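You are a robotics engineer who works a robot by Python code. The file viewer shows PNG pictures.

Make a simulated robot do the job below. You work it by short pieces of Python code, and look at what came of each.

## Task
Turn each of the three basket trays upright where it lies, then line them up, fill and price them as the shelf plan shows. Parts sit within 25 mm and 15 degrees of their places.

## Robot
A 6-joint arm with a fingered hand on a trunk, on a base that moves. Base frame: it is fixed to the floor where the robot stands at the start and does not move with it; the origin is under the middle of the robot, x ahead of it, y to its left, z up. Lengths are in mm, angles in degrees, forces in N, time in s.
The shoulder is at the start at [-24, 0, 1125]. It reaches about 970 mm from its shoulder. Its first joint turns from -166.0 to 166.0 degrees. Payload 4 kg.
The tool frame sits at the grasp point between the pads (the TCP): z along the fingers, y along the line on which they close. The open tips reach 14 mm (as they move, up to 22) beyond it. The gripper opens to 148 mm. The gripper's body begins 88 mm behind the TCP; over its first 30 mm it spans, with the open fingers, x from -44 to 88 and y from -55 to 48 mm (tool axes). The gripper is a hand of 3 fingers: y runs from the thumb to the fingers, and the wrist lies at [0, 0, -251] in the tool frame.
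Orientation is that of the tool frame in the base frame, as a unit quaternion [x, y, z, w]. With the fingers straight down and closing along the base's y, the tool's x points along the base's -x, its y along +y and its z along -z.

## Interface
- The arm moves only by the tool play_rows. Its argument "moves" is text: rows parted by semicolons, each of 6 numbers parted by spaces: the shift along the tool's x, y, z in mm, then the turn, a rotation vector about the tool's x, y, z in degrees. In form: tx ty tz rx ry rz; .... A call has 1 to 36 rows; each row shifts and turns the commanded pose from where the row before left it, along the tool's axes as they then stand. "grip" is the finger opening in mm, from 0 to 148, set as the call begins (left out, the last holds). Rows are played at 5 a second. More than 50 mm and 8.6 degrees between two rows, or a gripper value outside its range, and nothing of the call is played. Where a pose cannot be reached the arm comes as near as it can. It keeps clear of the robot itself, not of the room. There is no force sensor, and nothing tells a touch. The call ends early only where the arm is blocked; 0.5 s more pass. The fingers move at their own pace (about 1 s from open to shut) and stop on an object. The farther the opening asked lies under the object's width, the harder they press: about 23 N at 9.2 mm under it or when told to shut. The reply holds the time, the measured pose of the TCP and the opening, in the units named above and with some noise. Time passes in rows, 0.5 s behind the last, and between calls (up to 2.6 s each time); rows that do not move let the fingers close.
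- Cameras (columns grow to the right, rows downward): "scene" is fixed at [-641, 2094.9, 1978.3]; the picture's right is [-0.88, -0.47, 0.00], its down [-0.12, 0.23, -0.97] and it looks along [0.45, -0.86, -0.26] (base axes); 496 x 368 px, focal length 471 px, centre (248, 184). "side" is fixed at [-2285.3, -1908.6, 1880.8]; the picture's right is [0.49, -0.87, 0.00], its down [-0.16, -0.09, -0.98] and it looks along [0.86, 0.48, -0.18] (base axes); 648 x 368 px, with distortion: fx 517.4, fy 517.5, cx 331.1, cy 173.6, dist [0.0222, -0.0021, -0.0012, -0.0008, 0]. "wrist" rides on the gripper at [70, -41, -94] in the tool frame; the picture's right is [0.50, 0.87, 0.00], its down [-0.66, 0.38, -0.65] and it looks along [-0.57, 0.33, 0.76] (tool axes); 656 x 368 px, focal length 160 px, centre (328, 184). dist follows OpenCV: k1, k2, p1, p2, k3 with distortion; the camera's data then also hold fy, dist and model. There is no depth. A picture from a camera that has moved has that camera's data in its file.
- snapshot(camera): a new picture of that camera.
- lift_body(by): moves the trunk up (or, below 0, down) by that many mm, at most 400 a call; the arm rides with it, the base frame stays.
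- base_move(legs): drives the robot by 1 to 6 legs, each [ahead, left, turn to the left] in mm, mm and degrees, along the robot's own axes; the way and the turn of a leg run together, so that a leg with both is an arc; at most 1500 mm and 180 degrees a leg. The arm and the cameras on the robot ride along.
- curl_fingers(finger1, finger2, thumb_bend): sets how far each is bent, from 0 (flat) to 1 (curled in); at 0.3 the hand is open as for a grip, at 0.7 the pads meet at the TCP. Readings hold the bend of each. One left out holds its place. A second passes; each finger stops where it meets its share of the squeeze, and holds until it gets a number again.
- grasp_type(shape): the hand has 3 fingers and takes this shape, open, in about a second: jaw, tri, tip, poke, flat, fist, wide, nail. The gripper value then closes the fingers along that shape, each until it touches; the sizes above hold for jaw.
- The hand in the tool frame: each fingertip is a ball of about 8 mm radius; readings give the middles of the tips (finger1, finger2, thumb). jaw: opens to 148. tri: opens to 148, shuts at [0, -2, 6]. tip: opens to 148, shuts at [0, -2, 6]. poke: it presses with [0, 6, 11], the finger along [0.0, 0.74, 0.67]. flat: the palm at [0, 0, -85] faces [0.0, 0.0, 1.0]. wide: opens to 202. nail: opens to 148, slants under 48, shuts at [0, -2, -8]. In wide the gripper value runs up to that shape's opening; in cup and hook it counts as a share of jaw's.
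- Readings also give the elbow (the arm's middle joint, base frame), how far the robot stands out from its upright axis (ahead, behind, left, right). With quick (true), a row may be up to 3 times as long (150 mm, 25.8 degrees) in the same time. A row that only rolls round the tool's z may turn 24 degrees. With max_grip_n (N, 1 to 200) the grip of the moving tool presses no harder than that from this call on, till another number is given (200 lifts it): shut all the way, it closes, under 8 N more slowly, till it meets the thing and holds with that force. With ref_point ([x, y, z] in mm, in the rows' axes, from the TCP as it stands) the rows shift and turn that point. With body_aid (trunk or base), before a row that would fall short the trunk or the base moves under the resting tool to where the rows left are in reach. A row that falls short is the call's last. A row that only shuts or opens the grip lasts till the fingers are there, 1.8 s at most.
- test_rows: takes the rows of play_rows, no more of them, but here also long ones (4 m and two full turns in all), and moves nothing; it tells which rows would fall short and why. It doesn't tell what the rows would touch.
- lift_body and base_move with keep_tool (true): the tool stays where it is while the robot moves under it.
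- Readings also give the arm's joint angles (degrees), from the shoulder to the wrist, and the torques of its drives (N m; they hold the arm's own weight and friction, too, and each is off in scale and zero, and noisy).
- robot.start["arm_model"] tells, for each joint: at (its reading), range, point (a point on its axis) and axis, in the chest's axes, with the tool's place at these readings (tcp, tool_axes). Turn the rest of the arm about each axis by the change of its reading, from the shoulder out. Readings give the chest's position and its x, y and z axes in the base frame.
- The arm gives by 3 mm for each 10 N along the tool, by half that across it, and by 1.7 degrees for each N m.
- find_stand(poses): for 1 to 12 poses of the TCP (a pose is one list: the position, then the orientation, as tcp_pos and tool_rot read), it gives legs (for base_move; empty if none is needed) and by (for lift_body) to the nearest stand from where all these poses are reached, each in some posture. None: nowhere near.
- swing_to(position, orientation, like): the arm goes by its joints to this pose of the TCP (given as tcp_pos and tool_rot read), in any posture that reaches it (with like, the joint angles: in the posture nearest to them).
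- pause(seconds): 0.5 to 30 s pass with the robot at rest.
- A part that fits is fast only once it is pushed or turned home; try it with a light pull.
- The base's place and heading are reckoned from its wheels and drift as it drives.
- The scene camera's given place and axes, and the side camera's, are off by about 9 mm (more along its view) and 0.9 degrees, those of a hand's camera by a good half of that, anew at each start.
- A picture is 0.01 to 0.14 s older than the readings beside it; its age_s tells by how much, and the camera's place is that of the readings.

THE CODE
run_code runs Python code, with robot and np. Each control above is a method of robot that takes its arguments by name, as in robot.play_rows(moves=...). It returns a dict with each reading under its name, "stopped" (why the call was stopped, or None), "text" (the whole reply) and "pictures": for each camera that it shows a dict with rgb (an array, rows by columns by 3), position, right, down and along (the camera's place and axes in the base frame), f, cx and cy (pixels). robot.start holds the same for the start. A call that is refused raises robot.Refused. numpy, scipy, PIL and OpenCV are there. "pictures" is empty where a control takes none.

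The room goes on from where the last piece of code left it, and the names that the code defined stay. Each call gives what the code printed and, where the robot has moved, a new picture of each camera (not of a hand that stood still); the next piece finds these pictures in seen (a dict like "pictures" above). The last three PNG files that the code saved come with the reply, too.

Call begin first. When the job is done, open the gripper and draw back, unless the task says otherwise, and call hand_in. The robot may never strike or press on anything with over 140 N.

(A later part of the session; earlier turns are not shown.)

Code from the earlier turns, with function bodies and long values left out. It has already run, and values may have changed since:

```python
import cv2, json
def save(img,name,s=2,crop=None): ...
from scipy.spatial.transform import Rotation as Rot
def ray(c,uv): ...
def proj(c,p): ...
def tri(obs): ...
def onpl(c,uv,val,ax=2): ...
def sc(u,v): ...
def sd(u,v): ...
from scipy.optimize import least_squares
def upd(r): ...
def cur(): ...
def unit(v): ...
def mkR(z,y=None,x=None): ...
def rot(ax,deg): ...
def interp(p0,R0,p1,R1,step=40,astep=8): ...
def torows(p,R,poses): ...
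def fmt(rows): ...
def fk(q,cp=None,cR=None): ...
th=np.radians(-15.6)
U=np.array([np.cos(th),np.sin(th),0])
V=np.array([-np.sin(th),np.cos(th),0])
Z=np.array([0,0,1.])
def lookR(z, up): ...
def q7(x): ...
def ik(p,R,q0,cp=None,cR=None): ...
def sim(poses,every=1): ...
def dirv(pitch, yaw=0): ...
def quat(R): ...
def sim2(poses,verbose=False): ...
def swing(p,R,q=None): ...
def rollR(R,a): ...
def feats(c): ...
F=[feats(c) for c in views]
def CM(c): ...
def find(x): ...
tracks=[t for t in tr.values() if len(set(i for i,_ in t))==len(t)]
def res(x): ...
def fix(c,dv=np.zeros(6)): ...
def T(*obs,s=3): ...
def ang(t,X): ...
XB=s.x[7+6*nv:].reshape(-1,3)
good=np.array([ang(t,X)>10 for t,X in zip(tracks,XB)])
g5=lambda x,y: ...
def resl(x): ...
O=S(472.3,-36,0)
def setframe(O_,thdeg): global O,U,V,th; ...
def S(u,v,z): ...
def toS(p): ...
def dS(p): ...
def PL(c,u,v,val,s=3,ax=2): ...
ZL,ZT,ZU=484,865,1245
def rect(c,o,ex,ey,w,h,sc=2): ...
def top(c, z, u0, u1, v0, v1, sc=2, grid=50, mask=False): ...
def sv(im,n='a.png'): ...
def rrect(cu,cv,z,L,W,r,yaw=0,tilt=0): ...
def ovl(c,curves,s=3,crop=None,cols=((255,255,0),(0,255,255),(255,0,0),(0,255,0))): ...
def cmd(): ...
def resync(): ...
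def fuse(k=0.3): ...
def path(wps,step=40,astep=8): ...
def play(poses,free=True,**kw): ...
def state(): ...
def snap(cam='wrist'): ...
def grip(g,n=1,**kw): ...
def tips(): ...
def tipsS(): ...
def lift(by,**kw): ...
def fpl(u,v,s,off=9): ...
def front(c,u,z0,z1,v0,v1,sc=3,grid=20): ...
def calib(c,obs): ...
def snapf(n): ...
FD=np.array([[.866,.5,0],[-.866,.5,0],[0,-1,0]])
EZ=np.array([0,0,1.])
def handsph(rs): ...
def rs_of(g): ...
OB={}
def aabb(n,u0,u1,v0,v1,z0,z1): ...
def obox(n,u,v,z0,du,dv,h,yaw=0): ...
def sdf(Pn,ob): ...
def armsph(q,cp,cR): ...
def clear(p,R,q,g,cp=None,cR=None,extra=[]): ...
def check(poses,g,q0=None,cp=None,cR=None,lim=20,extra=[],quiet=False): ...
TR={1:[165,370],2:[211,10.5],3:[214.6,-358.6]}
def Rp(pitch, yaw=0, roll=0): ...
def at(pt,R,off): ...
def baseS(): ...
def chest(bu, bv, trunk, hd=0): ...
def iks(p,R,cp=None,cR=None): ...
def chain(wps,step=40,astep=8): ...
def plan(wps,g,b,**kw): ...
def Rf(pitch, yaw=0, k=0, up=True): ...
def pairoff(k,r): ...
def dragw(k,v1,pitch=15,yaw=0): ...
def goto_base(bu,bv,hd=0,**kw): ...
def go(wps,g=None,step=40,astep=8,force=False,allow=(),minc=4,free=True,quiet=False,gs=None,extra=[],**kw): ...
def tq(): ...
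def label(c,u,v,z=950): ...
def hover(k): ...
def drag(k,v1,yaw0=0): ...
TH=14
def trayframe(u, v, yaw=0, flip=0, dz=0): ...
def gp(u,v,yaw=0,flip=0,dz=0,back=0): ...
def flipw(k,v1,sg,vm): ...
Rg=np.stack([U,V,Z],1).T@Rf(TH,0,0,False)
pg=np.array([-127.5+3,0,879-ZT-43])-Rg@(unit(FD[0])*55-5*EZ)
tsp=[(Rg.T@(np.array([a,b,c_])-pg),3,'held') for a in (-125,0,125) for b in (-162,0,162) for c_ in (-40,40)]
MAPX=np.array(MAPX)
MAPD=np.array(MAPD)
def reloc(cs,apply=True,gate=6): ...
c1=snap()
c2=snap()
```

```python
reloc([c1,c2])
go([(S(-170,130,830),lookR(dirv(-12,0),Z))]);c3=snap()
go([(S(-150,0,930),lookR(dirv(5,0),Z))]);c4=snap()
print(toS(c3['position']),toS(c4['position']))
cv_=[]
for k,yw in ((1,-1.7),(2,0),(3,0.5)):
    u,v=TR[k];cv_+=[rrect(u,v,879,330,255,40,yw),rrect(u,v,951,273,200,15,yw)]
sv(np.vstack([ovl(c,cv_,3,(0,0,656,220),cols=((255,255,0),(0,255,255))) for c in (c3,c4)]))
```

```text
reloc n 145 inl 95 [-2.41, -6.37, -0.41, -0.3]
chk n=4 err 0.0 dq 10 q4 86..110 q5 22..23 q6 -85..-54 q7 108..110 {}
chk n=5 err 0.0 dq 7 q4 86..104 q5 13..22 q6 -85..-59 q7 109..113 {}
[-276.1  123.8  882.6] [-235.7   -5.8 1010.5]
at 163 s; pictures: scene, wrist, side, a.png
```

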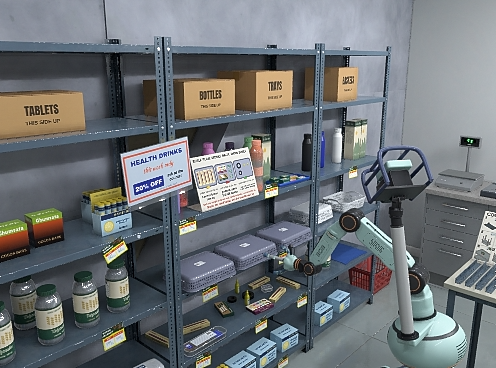

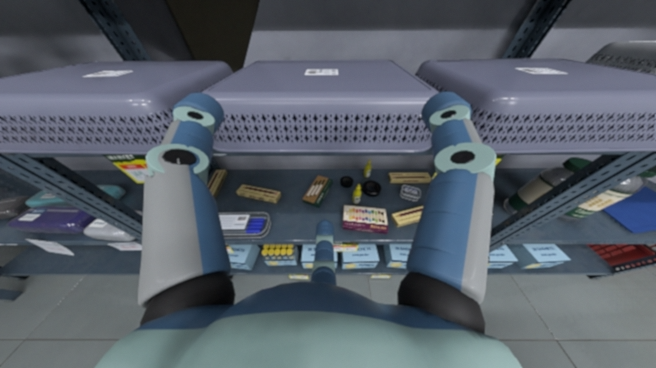

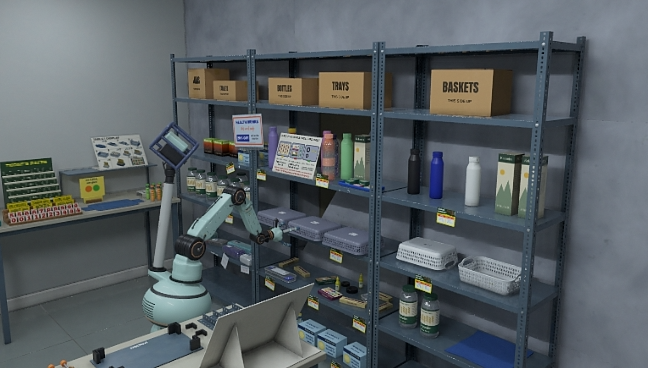

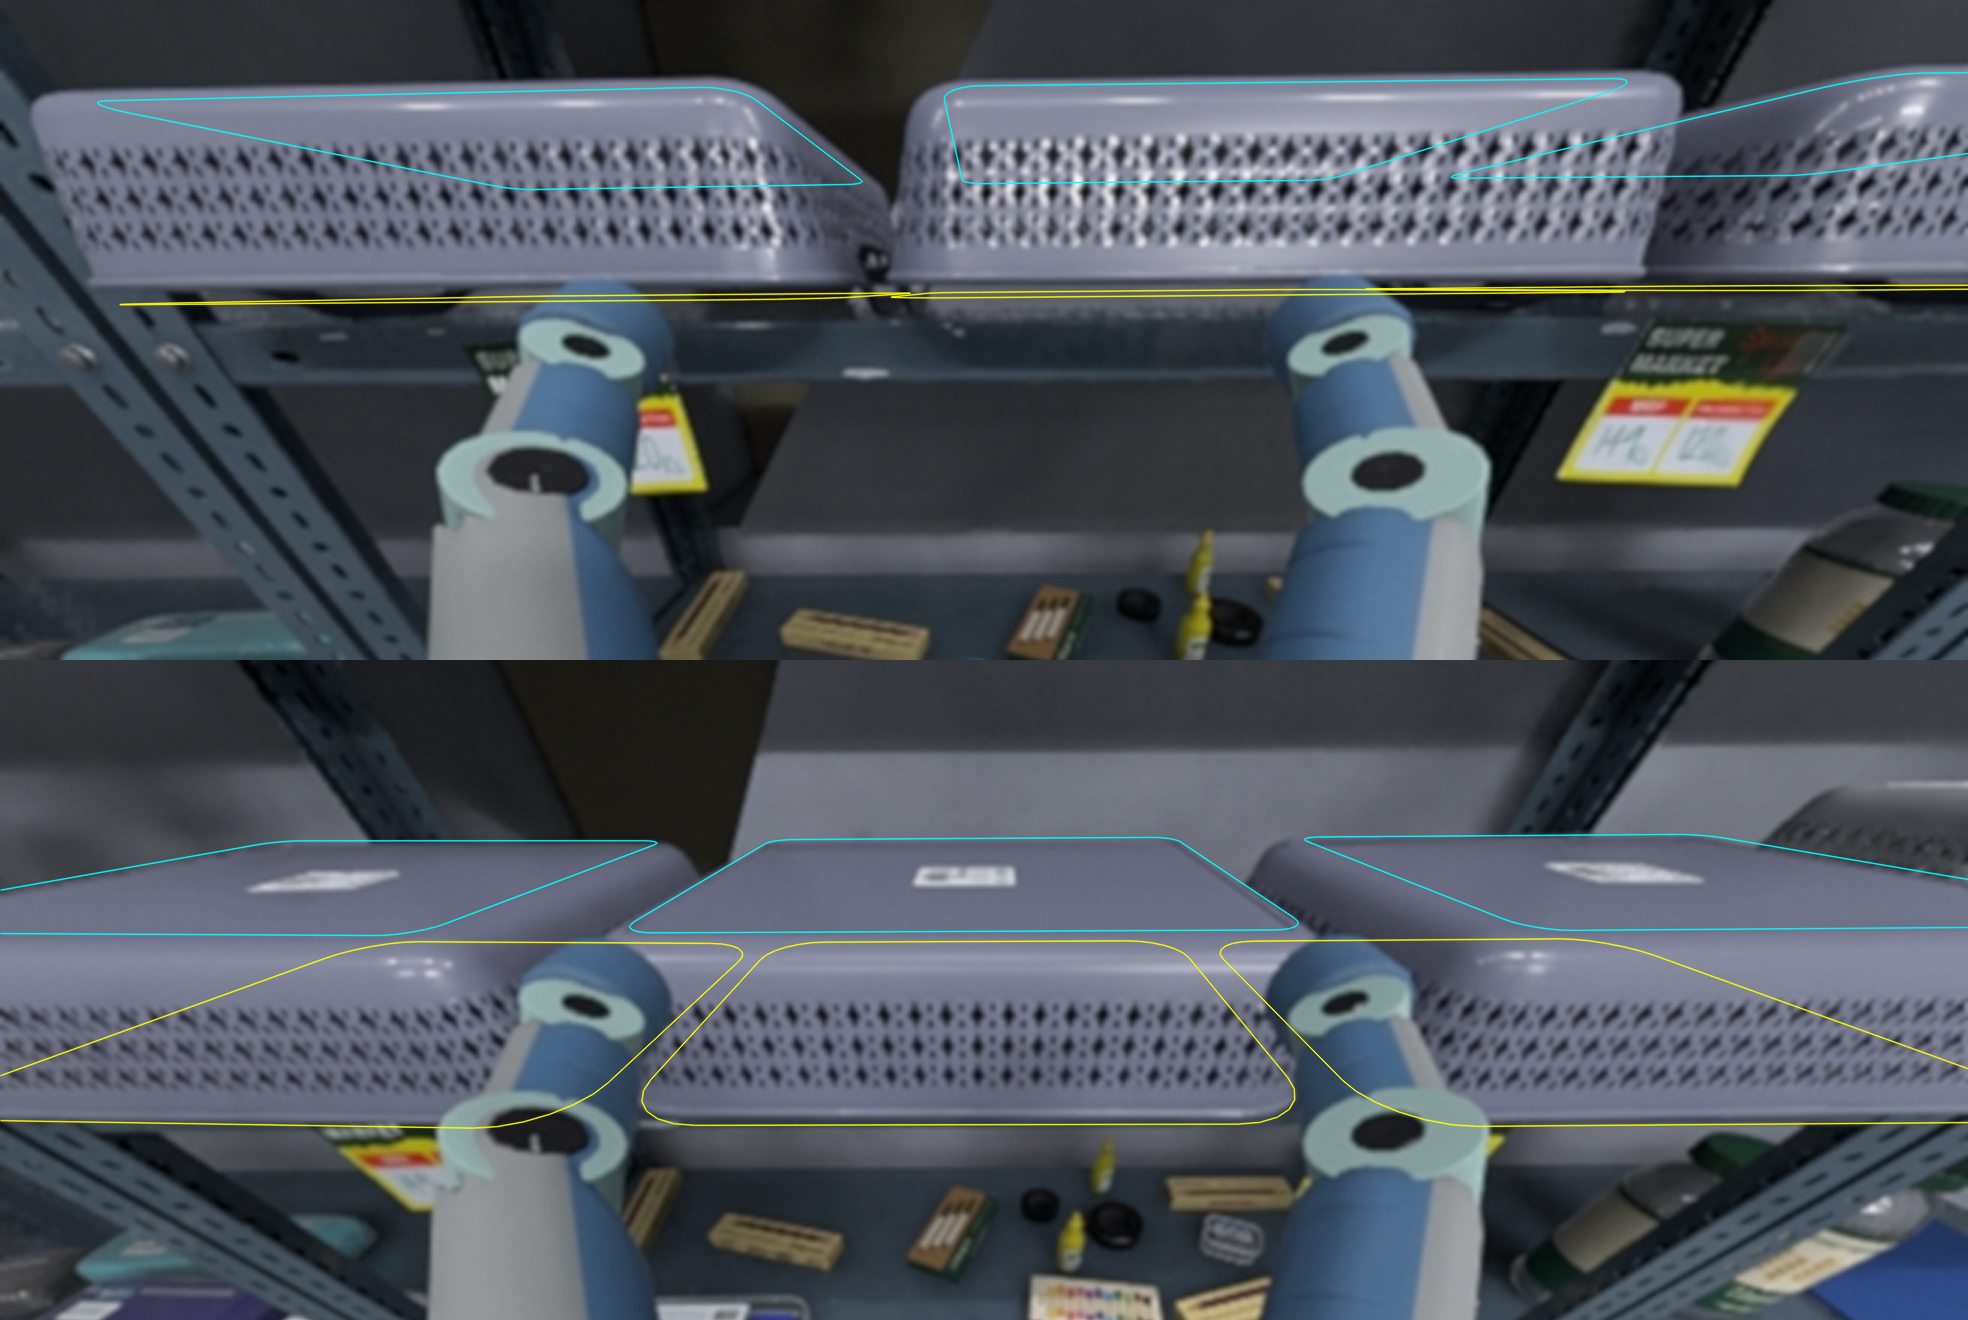

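```python
pg=np.array([-127.5+2,0,884.5-ZT-43])-Rg@(unit(FD[0])*52-6*EZ)
tsp=[(Rg.T@(np.array([a,b,c_])-pg),3,'held') for a in (-125,0,125) for b in (-162,0,162) for c_ in (-22,40)]
def rollto(p,R,sg,n=None):
    # go to p,R by rolling the long way in the given sense
    p0,R0=cmd();M=R0.T@R;a=np.degrees(np.arctan2(M[1,0]-M[0,1],M[0,0]+M[1,1]))
    if a*sg<0: a+=360*sg
    Rend=R@rot([0,0,1],-a);rv=Rot.from_matrix(R0.T@Rend).as_rotvec();n=int(np.ceil(abs(a)/60))
    return [(p0+(p-p0)*i/n,R0@Rot.from_rotvec(rv*i/n).as_matrix()@rot([0,0,1],a*i/n)) for i in range(1,n+1)]
u,v=TR[2]
go(rollto(*gp(u,v,back=130),-1),g=148)
go([gp(u,v,back=40)],step=25,allow=('tray2',));c=snap()
def trayc(u,v,yaw=0): return [rrect(u,v,884.5,332,257,40,yaw),rrect(u,v,951,273,200,15,yaw)]
sv(ovl(c,trayc(u,v),2));state()
```

```text
chk n=35 err 0.0 dq 7 q4 104..106 q5 12..17 q6 -59..-43 q7 -132..113 {}
chk n=4 err 0.0 dq 6 q4 85..106 q5 17..18 q6 -43..-34 q7 -135..-132 {}
t 171.6 tcpS [-72.4   1.2 943. ] z [0.97, -0.0, -0.24] y [-0.12, 0.86, -0.49] gap 147.7 q [  -9.2   40.5   85.6   17.8  -34.2 -134.3] trunk -172.0
at 172 s; pictures: scene, wrist, side, a.png
```

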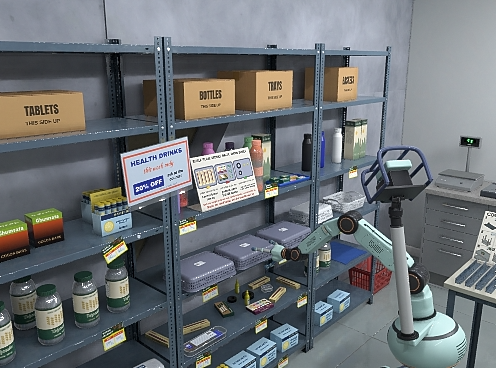

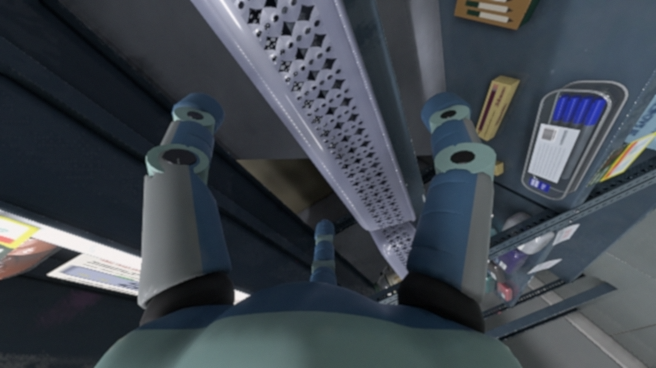

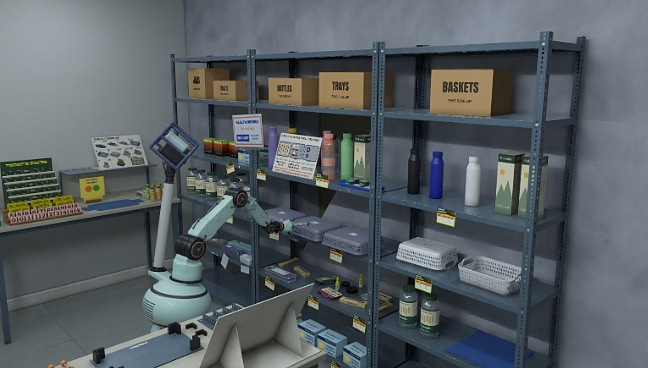

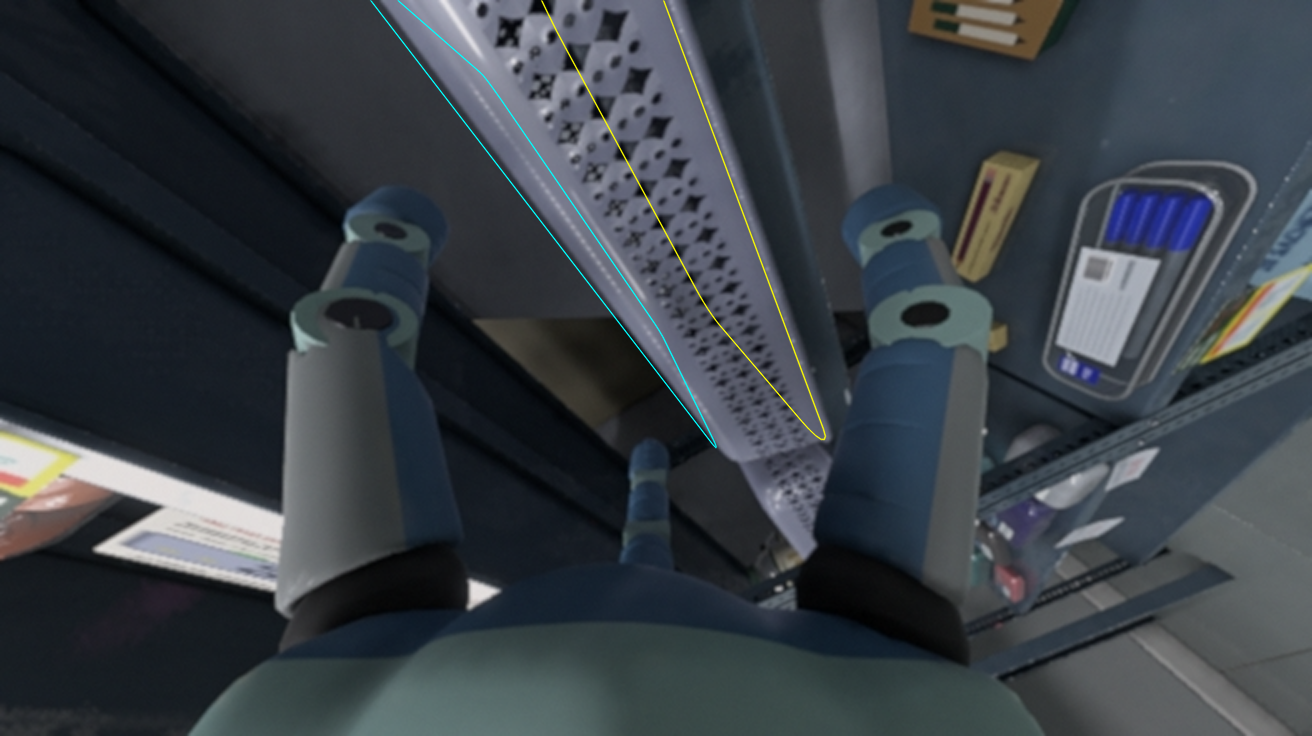

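```python
go([gp(u,v,dz=-1)],step=20,allow=('tray2',));c0=snap();t0=tq()
grip(112);c1=snap();print(tipsS())
r=grip(0,3);c2=snap();print(r['finger_gap'],tips(),tipsS(),tq()-t0,dS(cur()[0]-cmd()[0]))
sv(np.vstack([ovl(c,trayc(u,v),3,(100,0,560,260)) for c in (c1,c2)]))
```

```text
chk n=3 err 0.0 dq 4 q4 74..86 q5 18..20 q6 -34..-29 q7 -137..-134 {'tray2': '2 f1.2@2'}
[[-44.1   3.9 868.5]
 [-21.2  59.6 961.7]
 [-20.9 -52.4 960.8]]
87.9 [[ 47.5  27.8   6.3]
 [-43.5  25.    5.6]
 [ -0.5 -50.2   6.9]] [[-42.4   2.9 878.8]
 [-24.1  46.3 956.8]
 [-22.8 -40.3 957.1]] [-0.4  0.5  1.3  0.2  0.5 -0.1] [-1.8 -0.7  0.9]
at 176 s; pictures: scene, wrist, side, a.png
```

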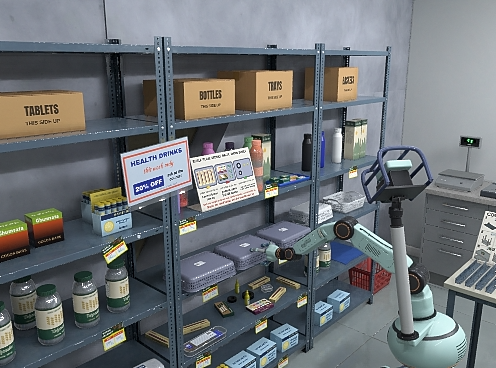

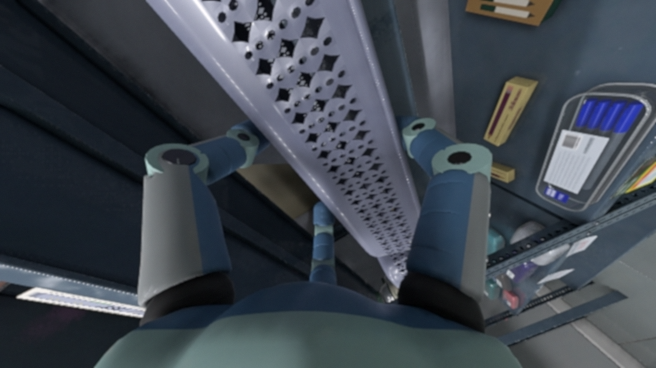

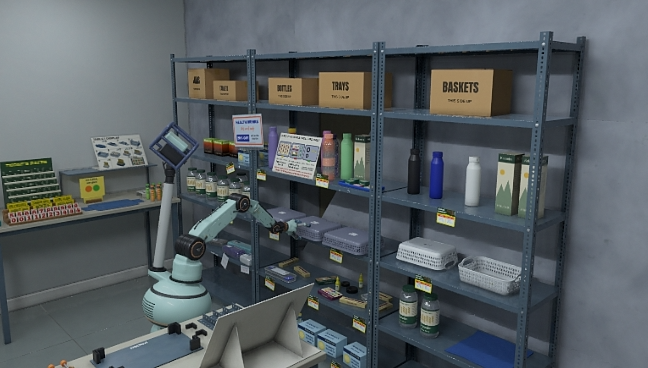

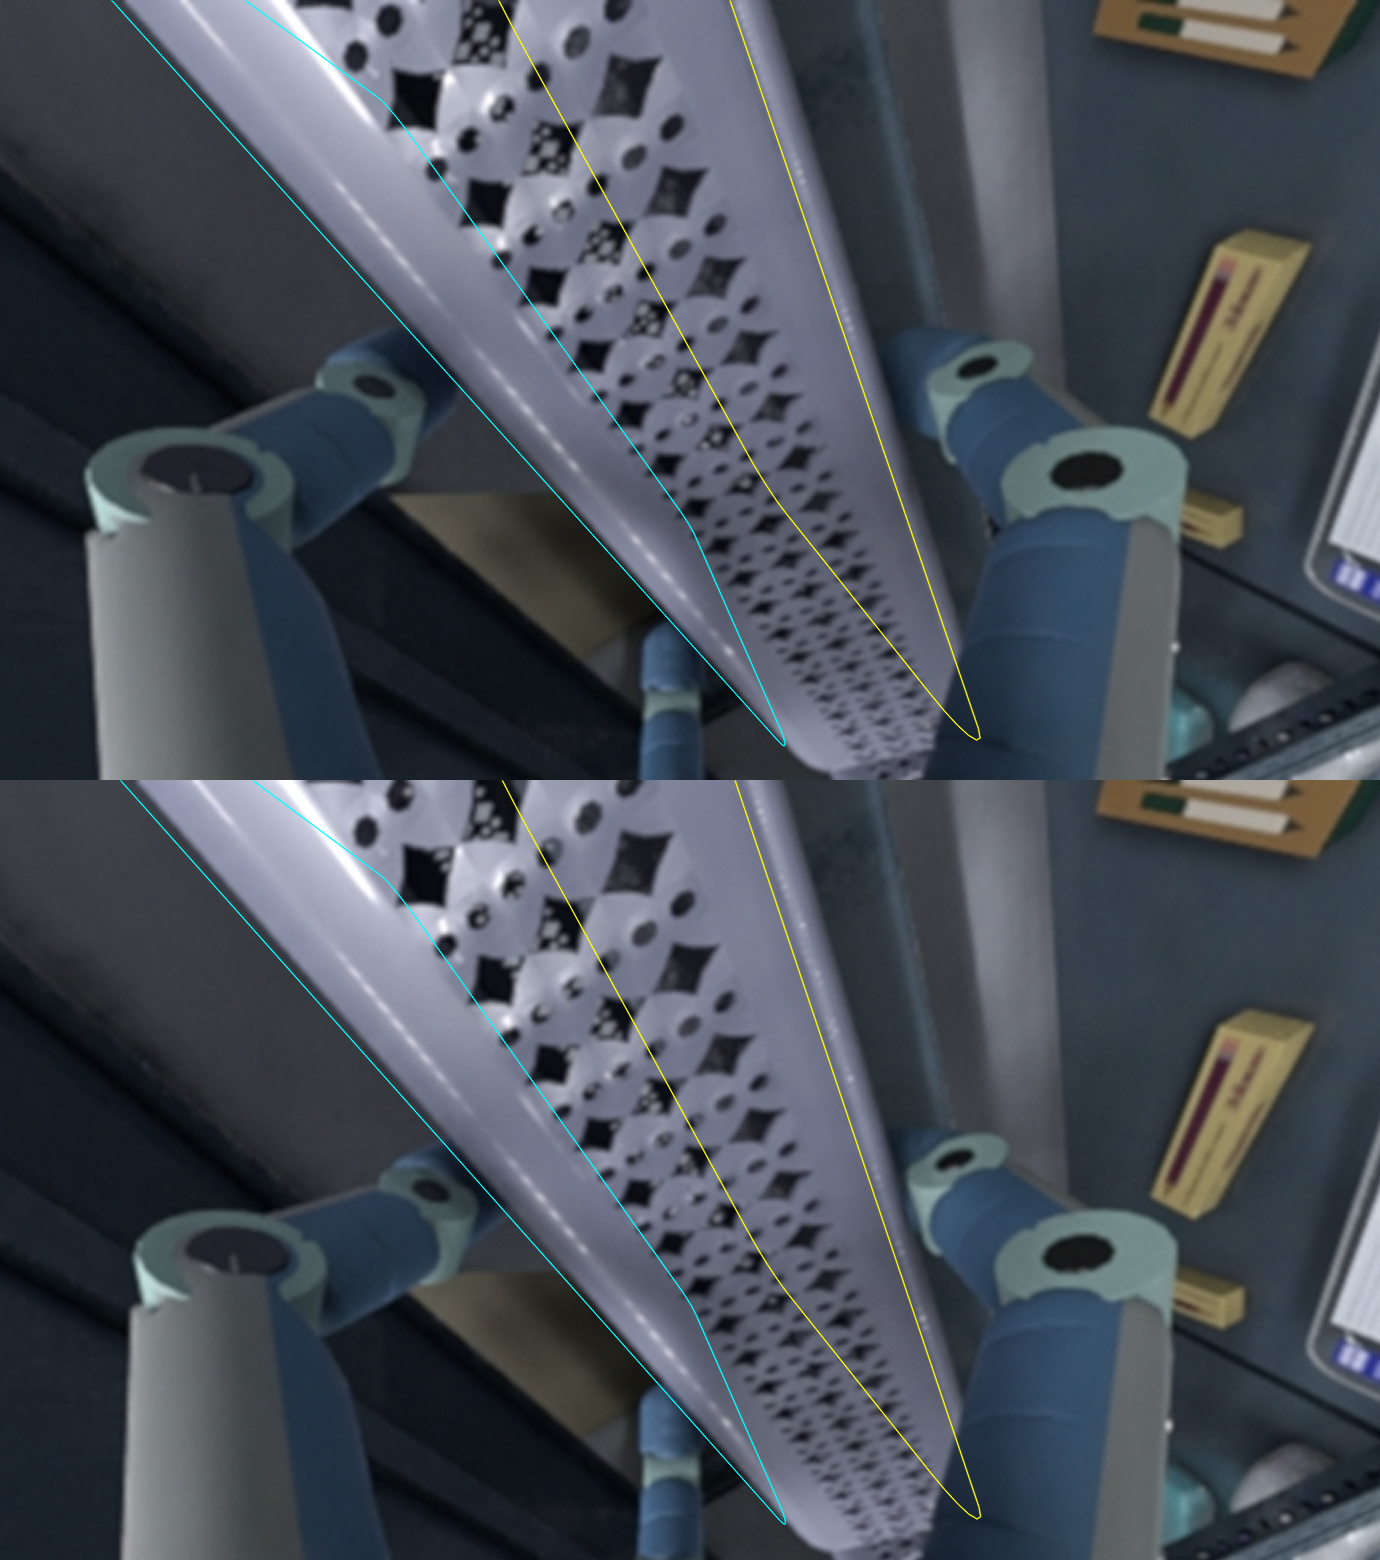

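```python
OB.pop('tray2')
t0=tq()
go([gp(u,v,dz=25)],step=6,extra=tsp,allow=('bT',));robot.pause(seconds=1.0)
r=upd(robot.pause(seconds=0.5));c3=snap();print(r['finger_gap'],tips(),tq()-t0,dS(cur()[0]-cmd()[0]))
save(np.hstack([c2['rgb'],c3['rgb']]),'a.png',1.5)
def both(pt,half=45,s=8):
    out=[]
    for n in ('scene','side'):
        c=snapf(n);x,y=proj(c,pt)[0].astype(int);x=int(np.clip(x,half*4//3,c['rgb'].shape[1]-half*4//3));y=int(np.clip(y,half,368-half))
        out.append(cv2.resize(c['rgb'][y-half:y+half,x-half*4//3:x+half*4//3],None,fx=s,fy=s,interpolation=cv2.INTER_CUBIC))
    return np.hstack(out)
sv(both(S(0,0,920),45,7),'b.png')
```

```text
chk n=5 err 0.0 dq 1 q4 74..75 q5 20..21 q6 -30..-27 q7 -138..-137 {'tray1': '14 held@4'}
60.7 [[ 42.1  26.8   3.7]
 [-25.4   9.    2.1]
 [  0.2 -32.2   4.1]] [0.6 0.5 0.  0.3 0.5 0.3] [-0.8  1.7  0.5]
at 179 s; pictures: scene, wrist, side, a.png, b.png
```

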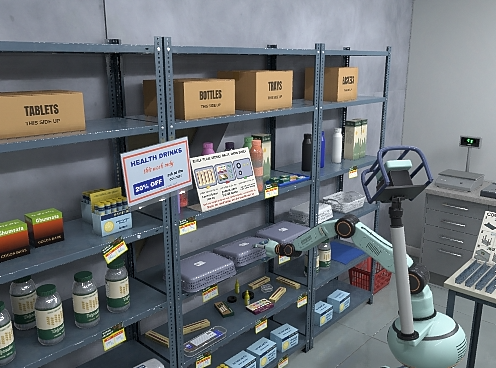

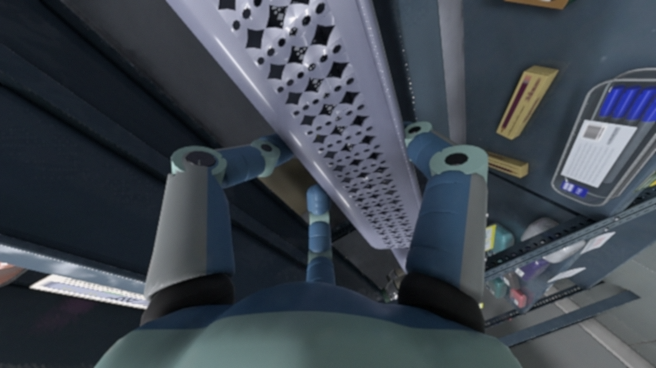

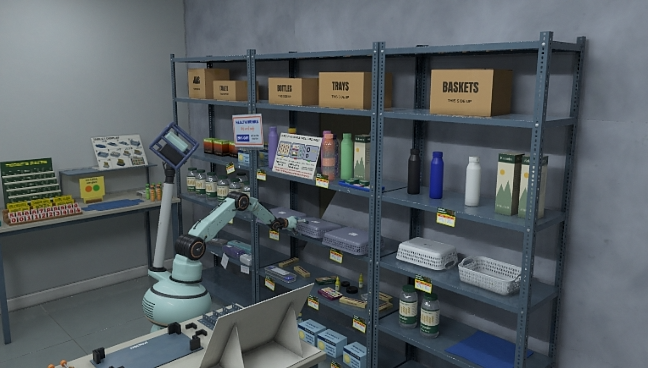

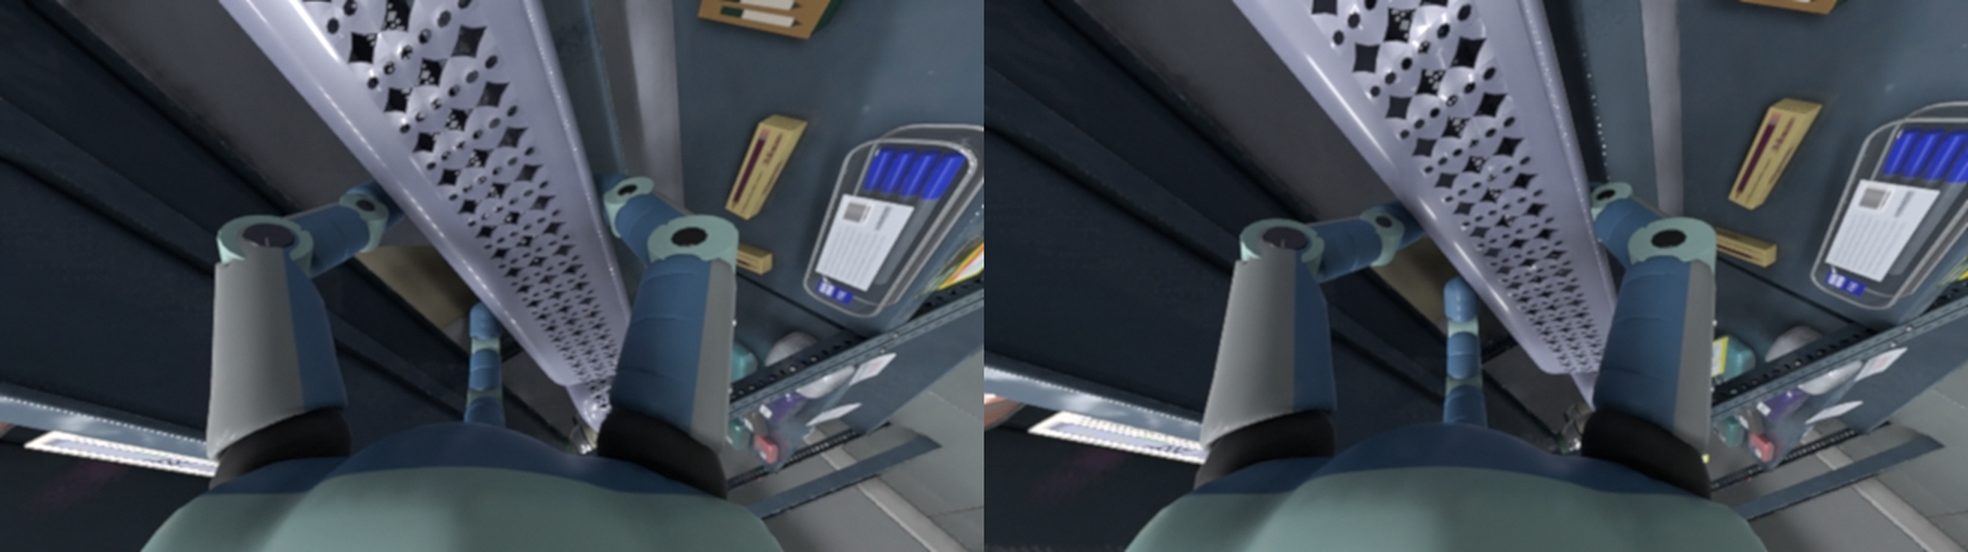

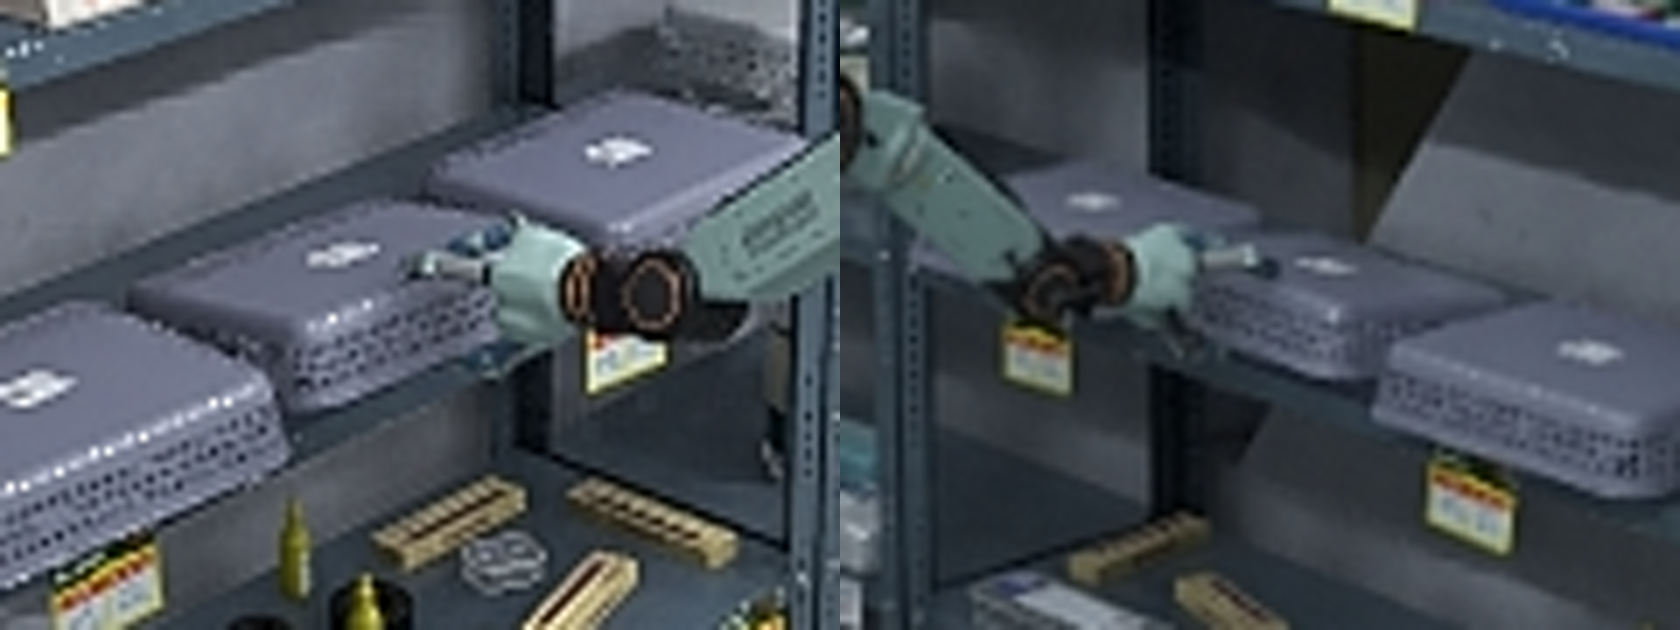

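```python
go([gp(u,v,dz=2)],step=6,allow=('bT',),free=False,quiet=True)
grip(110);grip(148)
go([gp(u,v,back=130)],step=25,quiet=True)
obox('tray2',74,4,ZT,255,330,86)
c=snap();sv(ovl(c,trayc(u,v),2))
CUR={}
upd(robot.curl_fingers(finger1=0.3,finger2=0.3,thumb_bend=0.3))
for b in (0.6,0.7,0.75,0.8,0.85,0.9,1.0):
    r=upd(robot.curl_fingers(finger1=b));r=upd(robot.pause(seconds=.5));t=tips()[0];CUR[b]=snap();print(b,r['bend'],'r %.1f z %.1f'%(t@unit(FD[0]),t[2]))
save(np.hstack([CUR[b]['rgb'][80:330,230:500] for b in (0.75,0.8,0.9,1.0)]),'b.png',1.8)
```

```text
0.6 [0.58, 0.3, 0.31] r 28.7 z 7.6
0.7 [0.7, 0.3, 0.31] r 8.6 z 5.8
0.75 [0.75, 0.3, 0.31] r -1.5 z -1.0
0.8 [0.8, 0.3, 0.31] r -8.3 z -7.9
0.85 [0.85, 0.3, 0.31] r -14.1 z -16.4
0.9 [0.9, 0.3, 0.31] r -18.5 z -27.3
1.0 [1.0, 0.3, 0.31] r -20.0 z -44.8
at 196 s; pictures: scene, wrist, side, a.png, b.png
```

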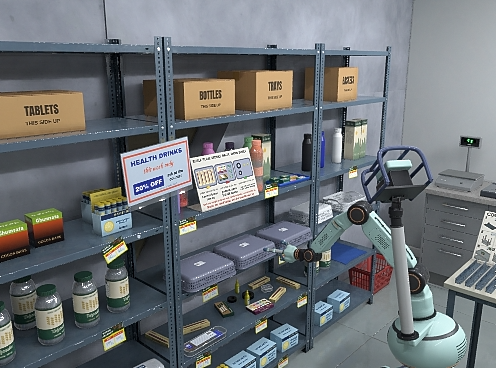

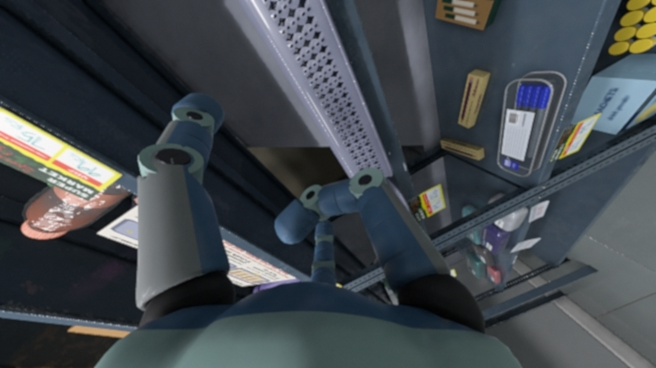

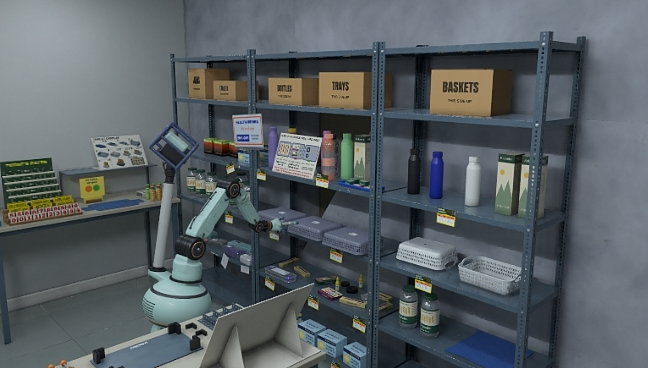

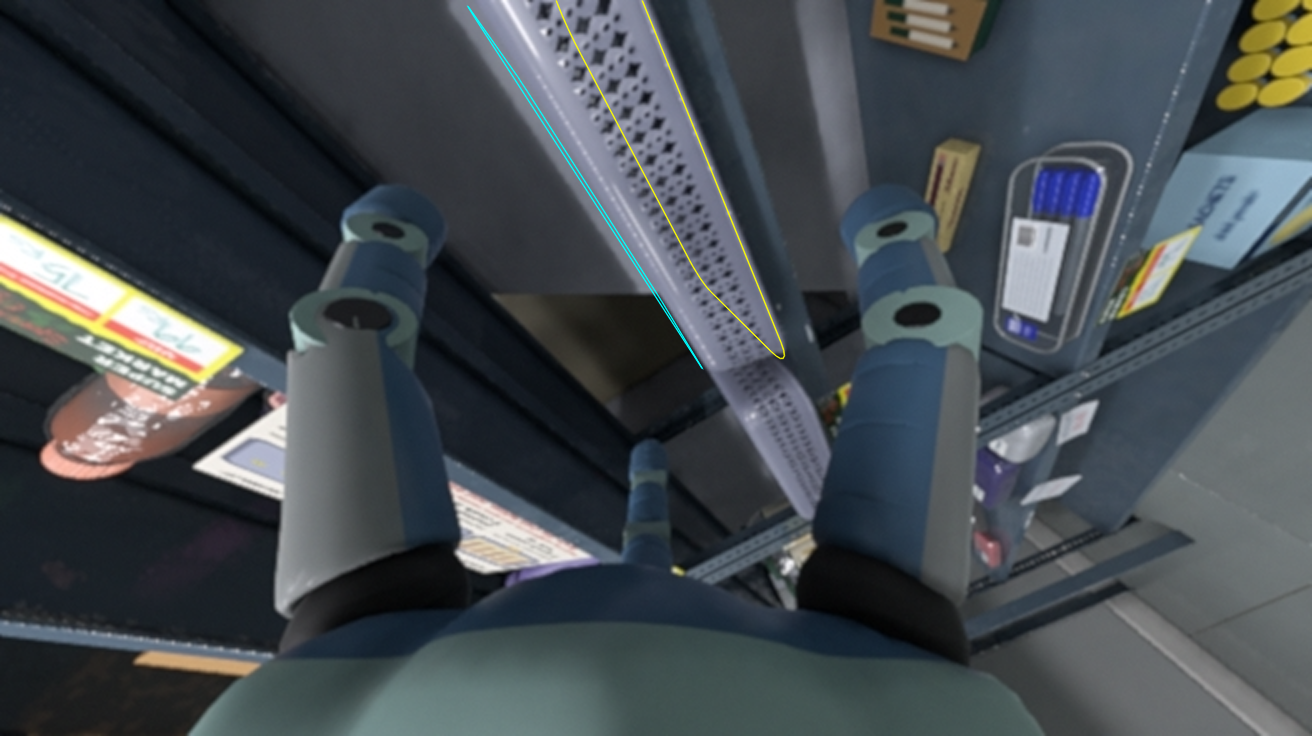

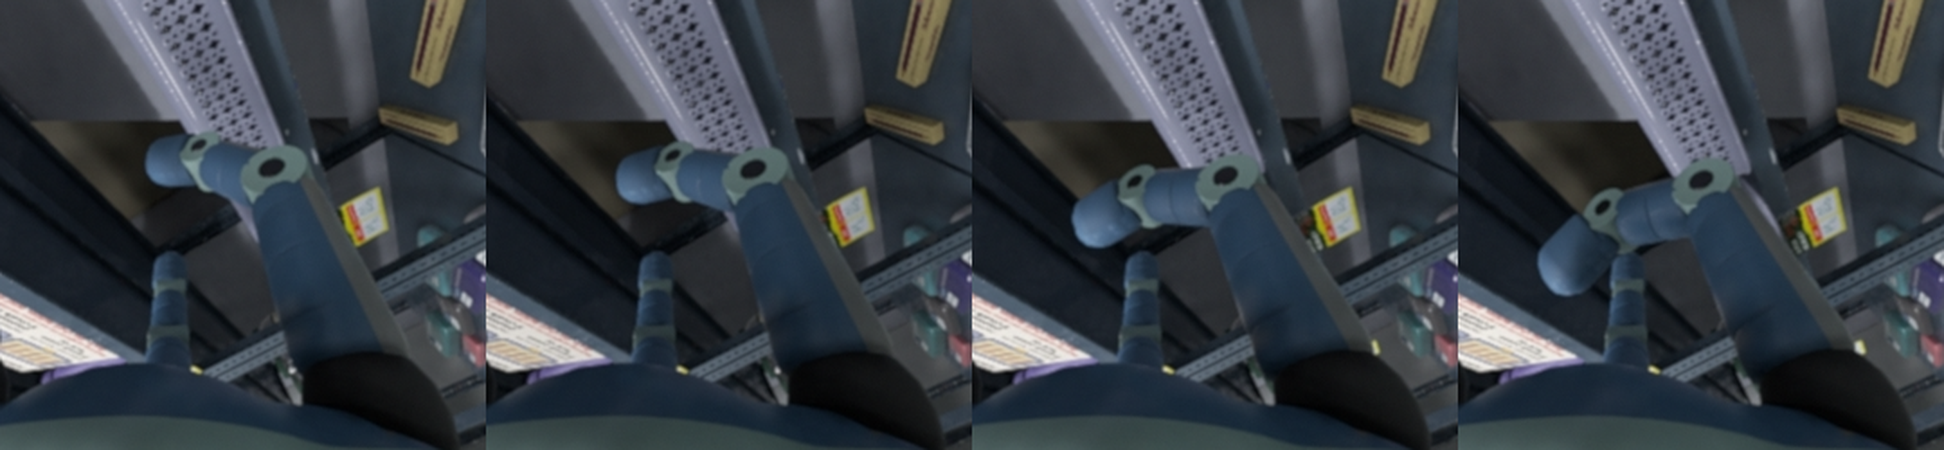

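```python
grip(148)
go(rollto(S(-150,0,1000),lookR(dirv(5,0),Z),1),g=148);c1=snap()
go([(S(-170,100,830),lookR(dirv(-12,0),Z))]);c2=snap()
sv(top(c1,951,-100,250,-230,230,2,25),'a.png');sv(ovl(c2,trayc(74,4)+trayc(76,352,-1.7),3,(0,0,656,150),cols=((255,255,0),(0,255,255))),'b.png')
```

```text
chk n=35 err 0.0 dq 7 q4 105..106 q5 14..18 q6 -52..-43 q7 -132..110 {}
chk n=5 err 0.0 dq 9 q4 89..105 q5 15..19 q6 -86..-52 q7 110..111 {}
at 206 s; pictures: scene, wrist, side, a.png, b.png
```

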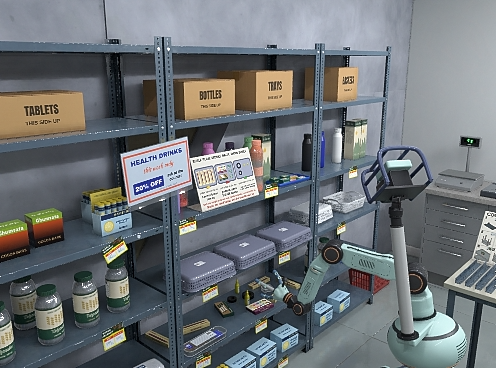

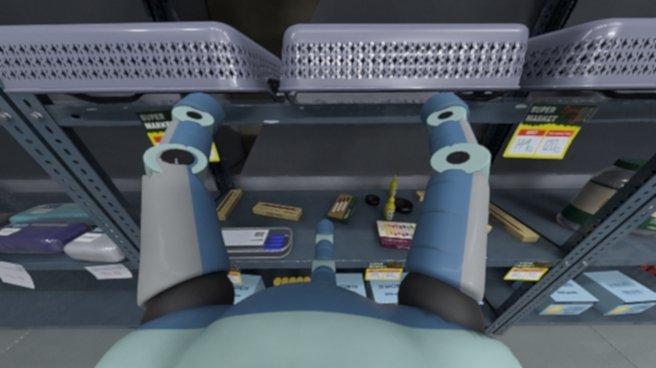

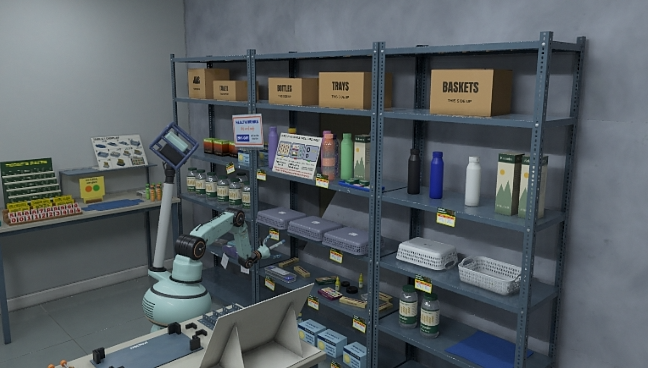

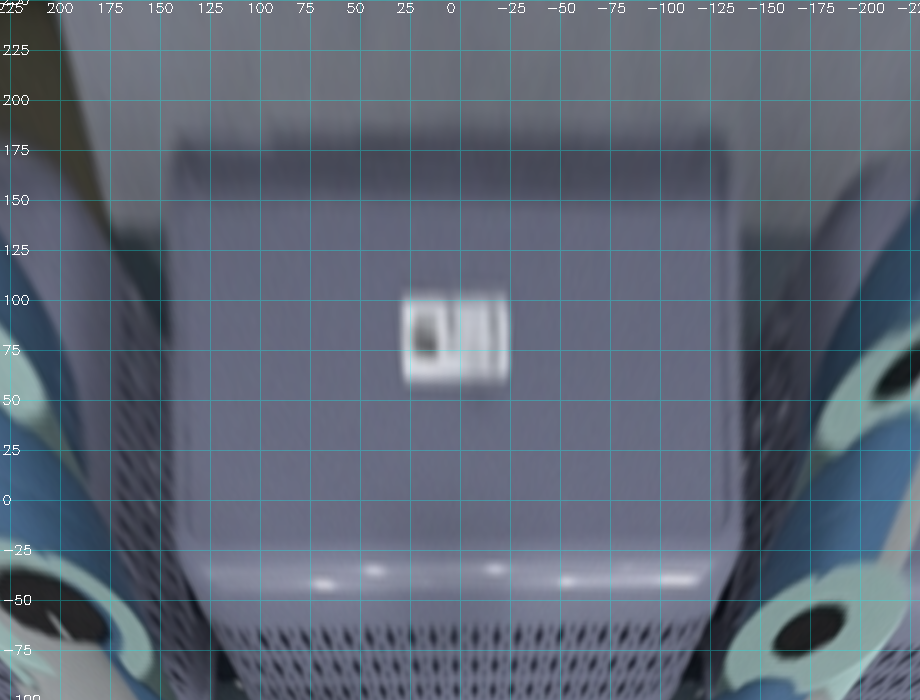

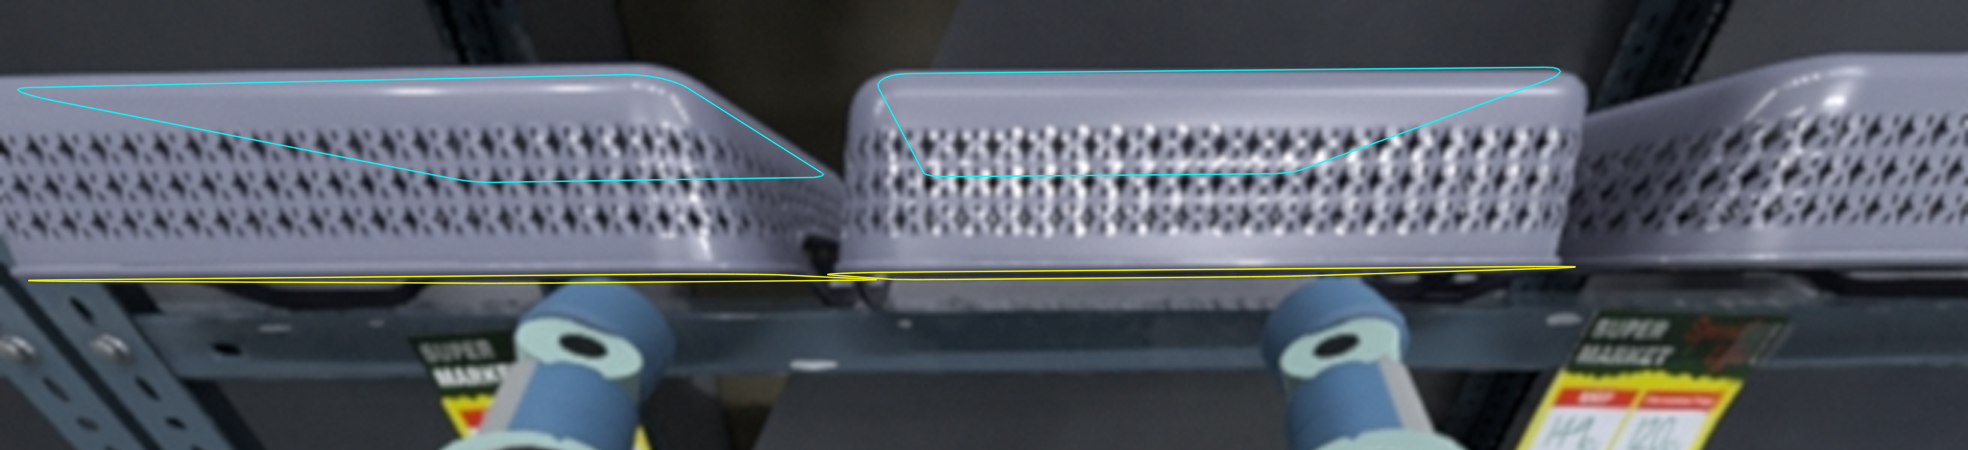

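```python
TR[2]=[85,3]
BETA=72
Rg=np.stack([U,V,Z],1).T@Rf(-BETA,0,0,True)
RIM=np.array([-121.5,0,884-ZT-43])      # inner rim corner in the tray frame
pg=RIM-Rg@(-unit(FD[0])*21.8-35*EZ)
def tpose(u,v,dz=0,yaw=0,tilt=0,flip=0):
    # (u,v,dz): where the level tray's centre would be; tilt: far edge down about the gripped rim; flip about the depth axis
    Ry=np.stack([dirv(0,yaw),dirv(0,yaw+90),Z],1);piv=np.array([-121.5,0,0])
    Rm=Ry@rot([0,1,0],tilt)@rot([1,0,0],flip)
    return S(u,v,ZT+43+dz)+Ry@piv-Rm@piv,Rm
def gp(u,v,dz=0,yaw=0,tilt=0,flip=0,back=0,inn=0):
    o,Rm=tpose(u,v,dz,yaw,tilt,flip);R=Rm@Rg
    wd=Rm@np.array([np.sin(np.radians(10)),0,np.cos(np.radians(10))]);wn=Rm@np.array([np.cos(np.radians(10)),0,-np.sin(np.radians(10))])
    return o+Rm@pg-wd*back+wn*inn,R
tsp=[(Rg.T@(np.array(x,float)-pg),2,'held') for x in [(a,b,-22) for a in (-127,0,127) for b in (-163,0,163)]+[(a,b,41) for a in (-110,0,110) for b in (-146,0,146)]+[(0,-163,-41),(0,163,-41)]]
OB.pop('tray2')
u,v=TR[2]
appr=[gp(u-30,v,back=70,inn=6),gp(u,v,back=58,inn=6),gp(u,v,inn=6),gp(u,v)]
for b in ((-790,0,0),(-800,0,0),(-810,0,0),(-780,0,0)):
    print(b);plan(appr,(30,48,48),b)
print(toS(appr[-1][0]))
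```

```text
(-790, 0, 0)
no ik
(-800, 0, 0)
no ik
(-810, 0, 0)
chk n=5 err 4.0 dq 28 q4 2..40 q5 0..0 q6 -112..-87 q7 60..60 {'bT': '13 f3.1@2'}
(-780, 0, 0)
no ik
[-46.4   3.  924. ]
at 206 s; pictures: none, as the robot has not moved
```

```python
for be in (72,66,60):
    R=Rf(-be,0,0,True)
    for z in (924,870):
        row=[]
        for bu in (-740,-760,-780,-790,-800,-810,-820,-830):
            cp,cR=chest(bu,0,0);q,e=ik(S(-46-(924-z)*.17,0,z),R,[0,70,0,40,0,-100,60],cp,cR);row.append('%d:(%.0f,%.0f%s)'%(bu,q[3],q[5],'' if e<1 else ' X'))
        print(be,z,*row)
```

```text
72 924 -740:(56,-115 X) -760:(56,-115 X) -780:(48,-111) -790:(43,-108) -800:(36,-104) -810:(27,-99) -820:(12,-91 X) -830:(12,-90 X)
72 870 -740:(44,-115 X) -760:(46,-115 X) -780:(45,-114) -790:(39,-110) -800:(31,-106) -810:(16,-98) -820:(12,-95 X) -830:(12,-94 X)
66 924 -740:(70,-115 X) -760:(67,-115) -780:(60,-111) -790:(56,-108) -800:(51,-106) -810:(46,-103) -820:(41,-100) -830:(33,-96)
66 870 -740:(61,-115 X) -760:(60,-115 X) -780:(57,-114) -790:(53,-112) -800:(48,-109) -810:(43,-106) -820:(37,-102) -830:(29,-98)
60 924 -740:(80,-115 X) -760:(75,-113) -780:(69,-109) -790:(65,-107) -800:(62,-105) -810:(58,-103) -820:(54,-100) -830:(49,-98)
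60 870 -740:(75,-115 X) -760:(72,-115 X) -780:(67,-113) -790:(64,-111) -800:(60,-109) -810:(56,-106) -820:(52,-104) -830:(47,-101)
at 206 s; pictures: none, as the robot has not moved
```

```python
BETA=70
Rg=np.stack([U,V,Z],1).T@Rf(-BETA,0,0,True)
pg=RIM-Rg@(-unit(FD[0])*22.5-35*EZ)
tsp=[(Rg.T@(np.array(x,float)-pg),2,'held') for x in [(a,b,-22) for a in (-127,0,127) for b in (-163,0,163)]+[(a,b,41) for a in (-110,0,110) for b in (-146,0,146)]+[(0,-163,-41),(0,163,-41)]]
def apprw(u,v,yaw=0): return [gp(u-30,v,0,yaw,back=70,inn=4),gp(u,v,0,yaw,back=58,inn=4),gp(u,v,0,yaw,inn=4),gp(u,v,0,yaw)]
def outw(u,v,vm):
    return [gp(u,v,14),gp(u-15,v,95,0,20),gp(u-45,v,170,0,40),gp(u-100,v,220,0,60),gp(u-160,v,225,0,70),(S(-260,vm,1080),Rf(0,0,0,True))]
def rollw(vm,sg=-1): return [(S(-260,vm,1080),Rf(0,0,0,True)@rot([0,0,1],sg*a)) for a in (45,90,135,180)]
def downw(vm): return [(S(-290,vm,1040),Rf(35,0,0,False)),(S(-320,vm,940),Rf(70,0,0,False))]
plan(apprw(u,v),(30,52,52),(-803,v,0))
plan([gp(u,v)]+outw(u,v,v)+rollw(v)+downw(v),(0,52,52),(-803,v,0),extra=tsp)
print(np.round(dS(gp(158,2,0,0,0,180)[1].T),2),np.round(dS(Rf(70,0,0,False).T),2),toS(gp(158,2,0,0,0,180)[0]))
for b in ((-600,2,200),(-600,2,275),(-600,2,100)):
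    plan([gp(-80,2,25,0,0,180),gp(158,2,20,0,0,180),gp(158,2,0,0,0,180)],(0,52,52),b,extra=tsp)
```

```text
no ik
chk n=50 err 0.0 dq 18 q4 40..129 q5 -0..0 q6 -104..56 q7 -120..60 {'bT': '0 held@0', 'tray1': '16 held@3'}
[[-0.8 -0.5 -0.3]
 [-0.5  0.9 -0.2]
 [ 0.3 -0.  -0.9]] [[-0.8 -0.5 -0.3]
 [-0.5  0.9 -0.2]
 [ 0.3  0.  -0.9]] [ 27.3   2.  891.4]
chk n=8 err 0.0 dq 10 q4 88..136 q5 -0..-0 q6 15..34 q7 -120..-120 {'bT': '0 held@7', 'tray1': '17 held@3'}
chk n=8 err 0.0 dq 10 q4 89..138 q5 -0..-0 q6 1..25 q7 -120..-120 {'bT': '0 held@7', 'tray1': '17 held@3'}
chk n=8 err 0.0 dq 10 q4 83..129 q5 -0..-0 q6 34..46 q7 -120..-120 {'bT': '0 held@7', 'tray1': '17 held@3'}
at 206 s; pictures: none, as the robot has not moved
```

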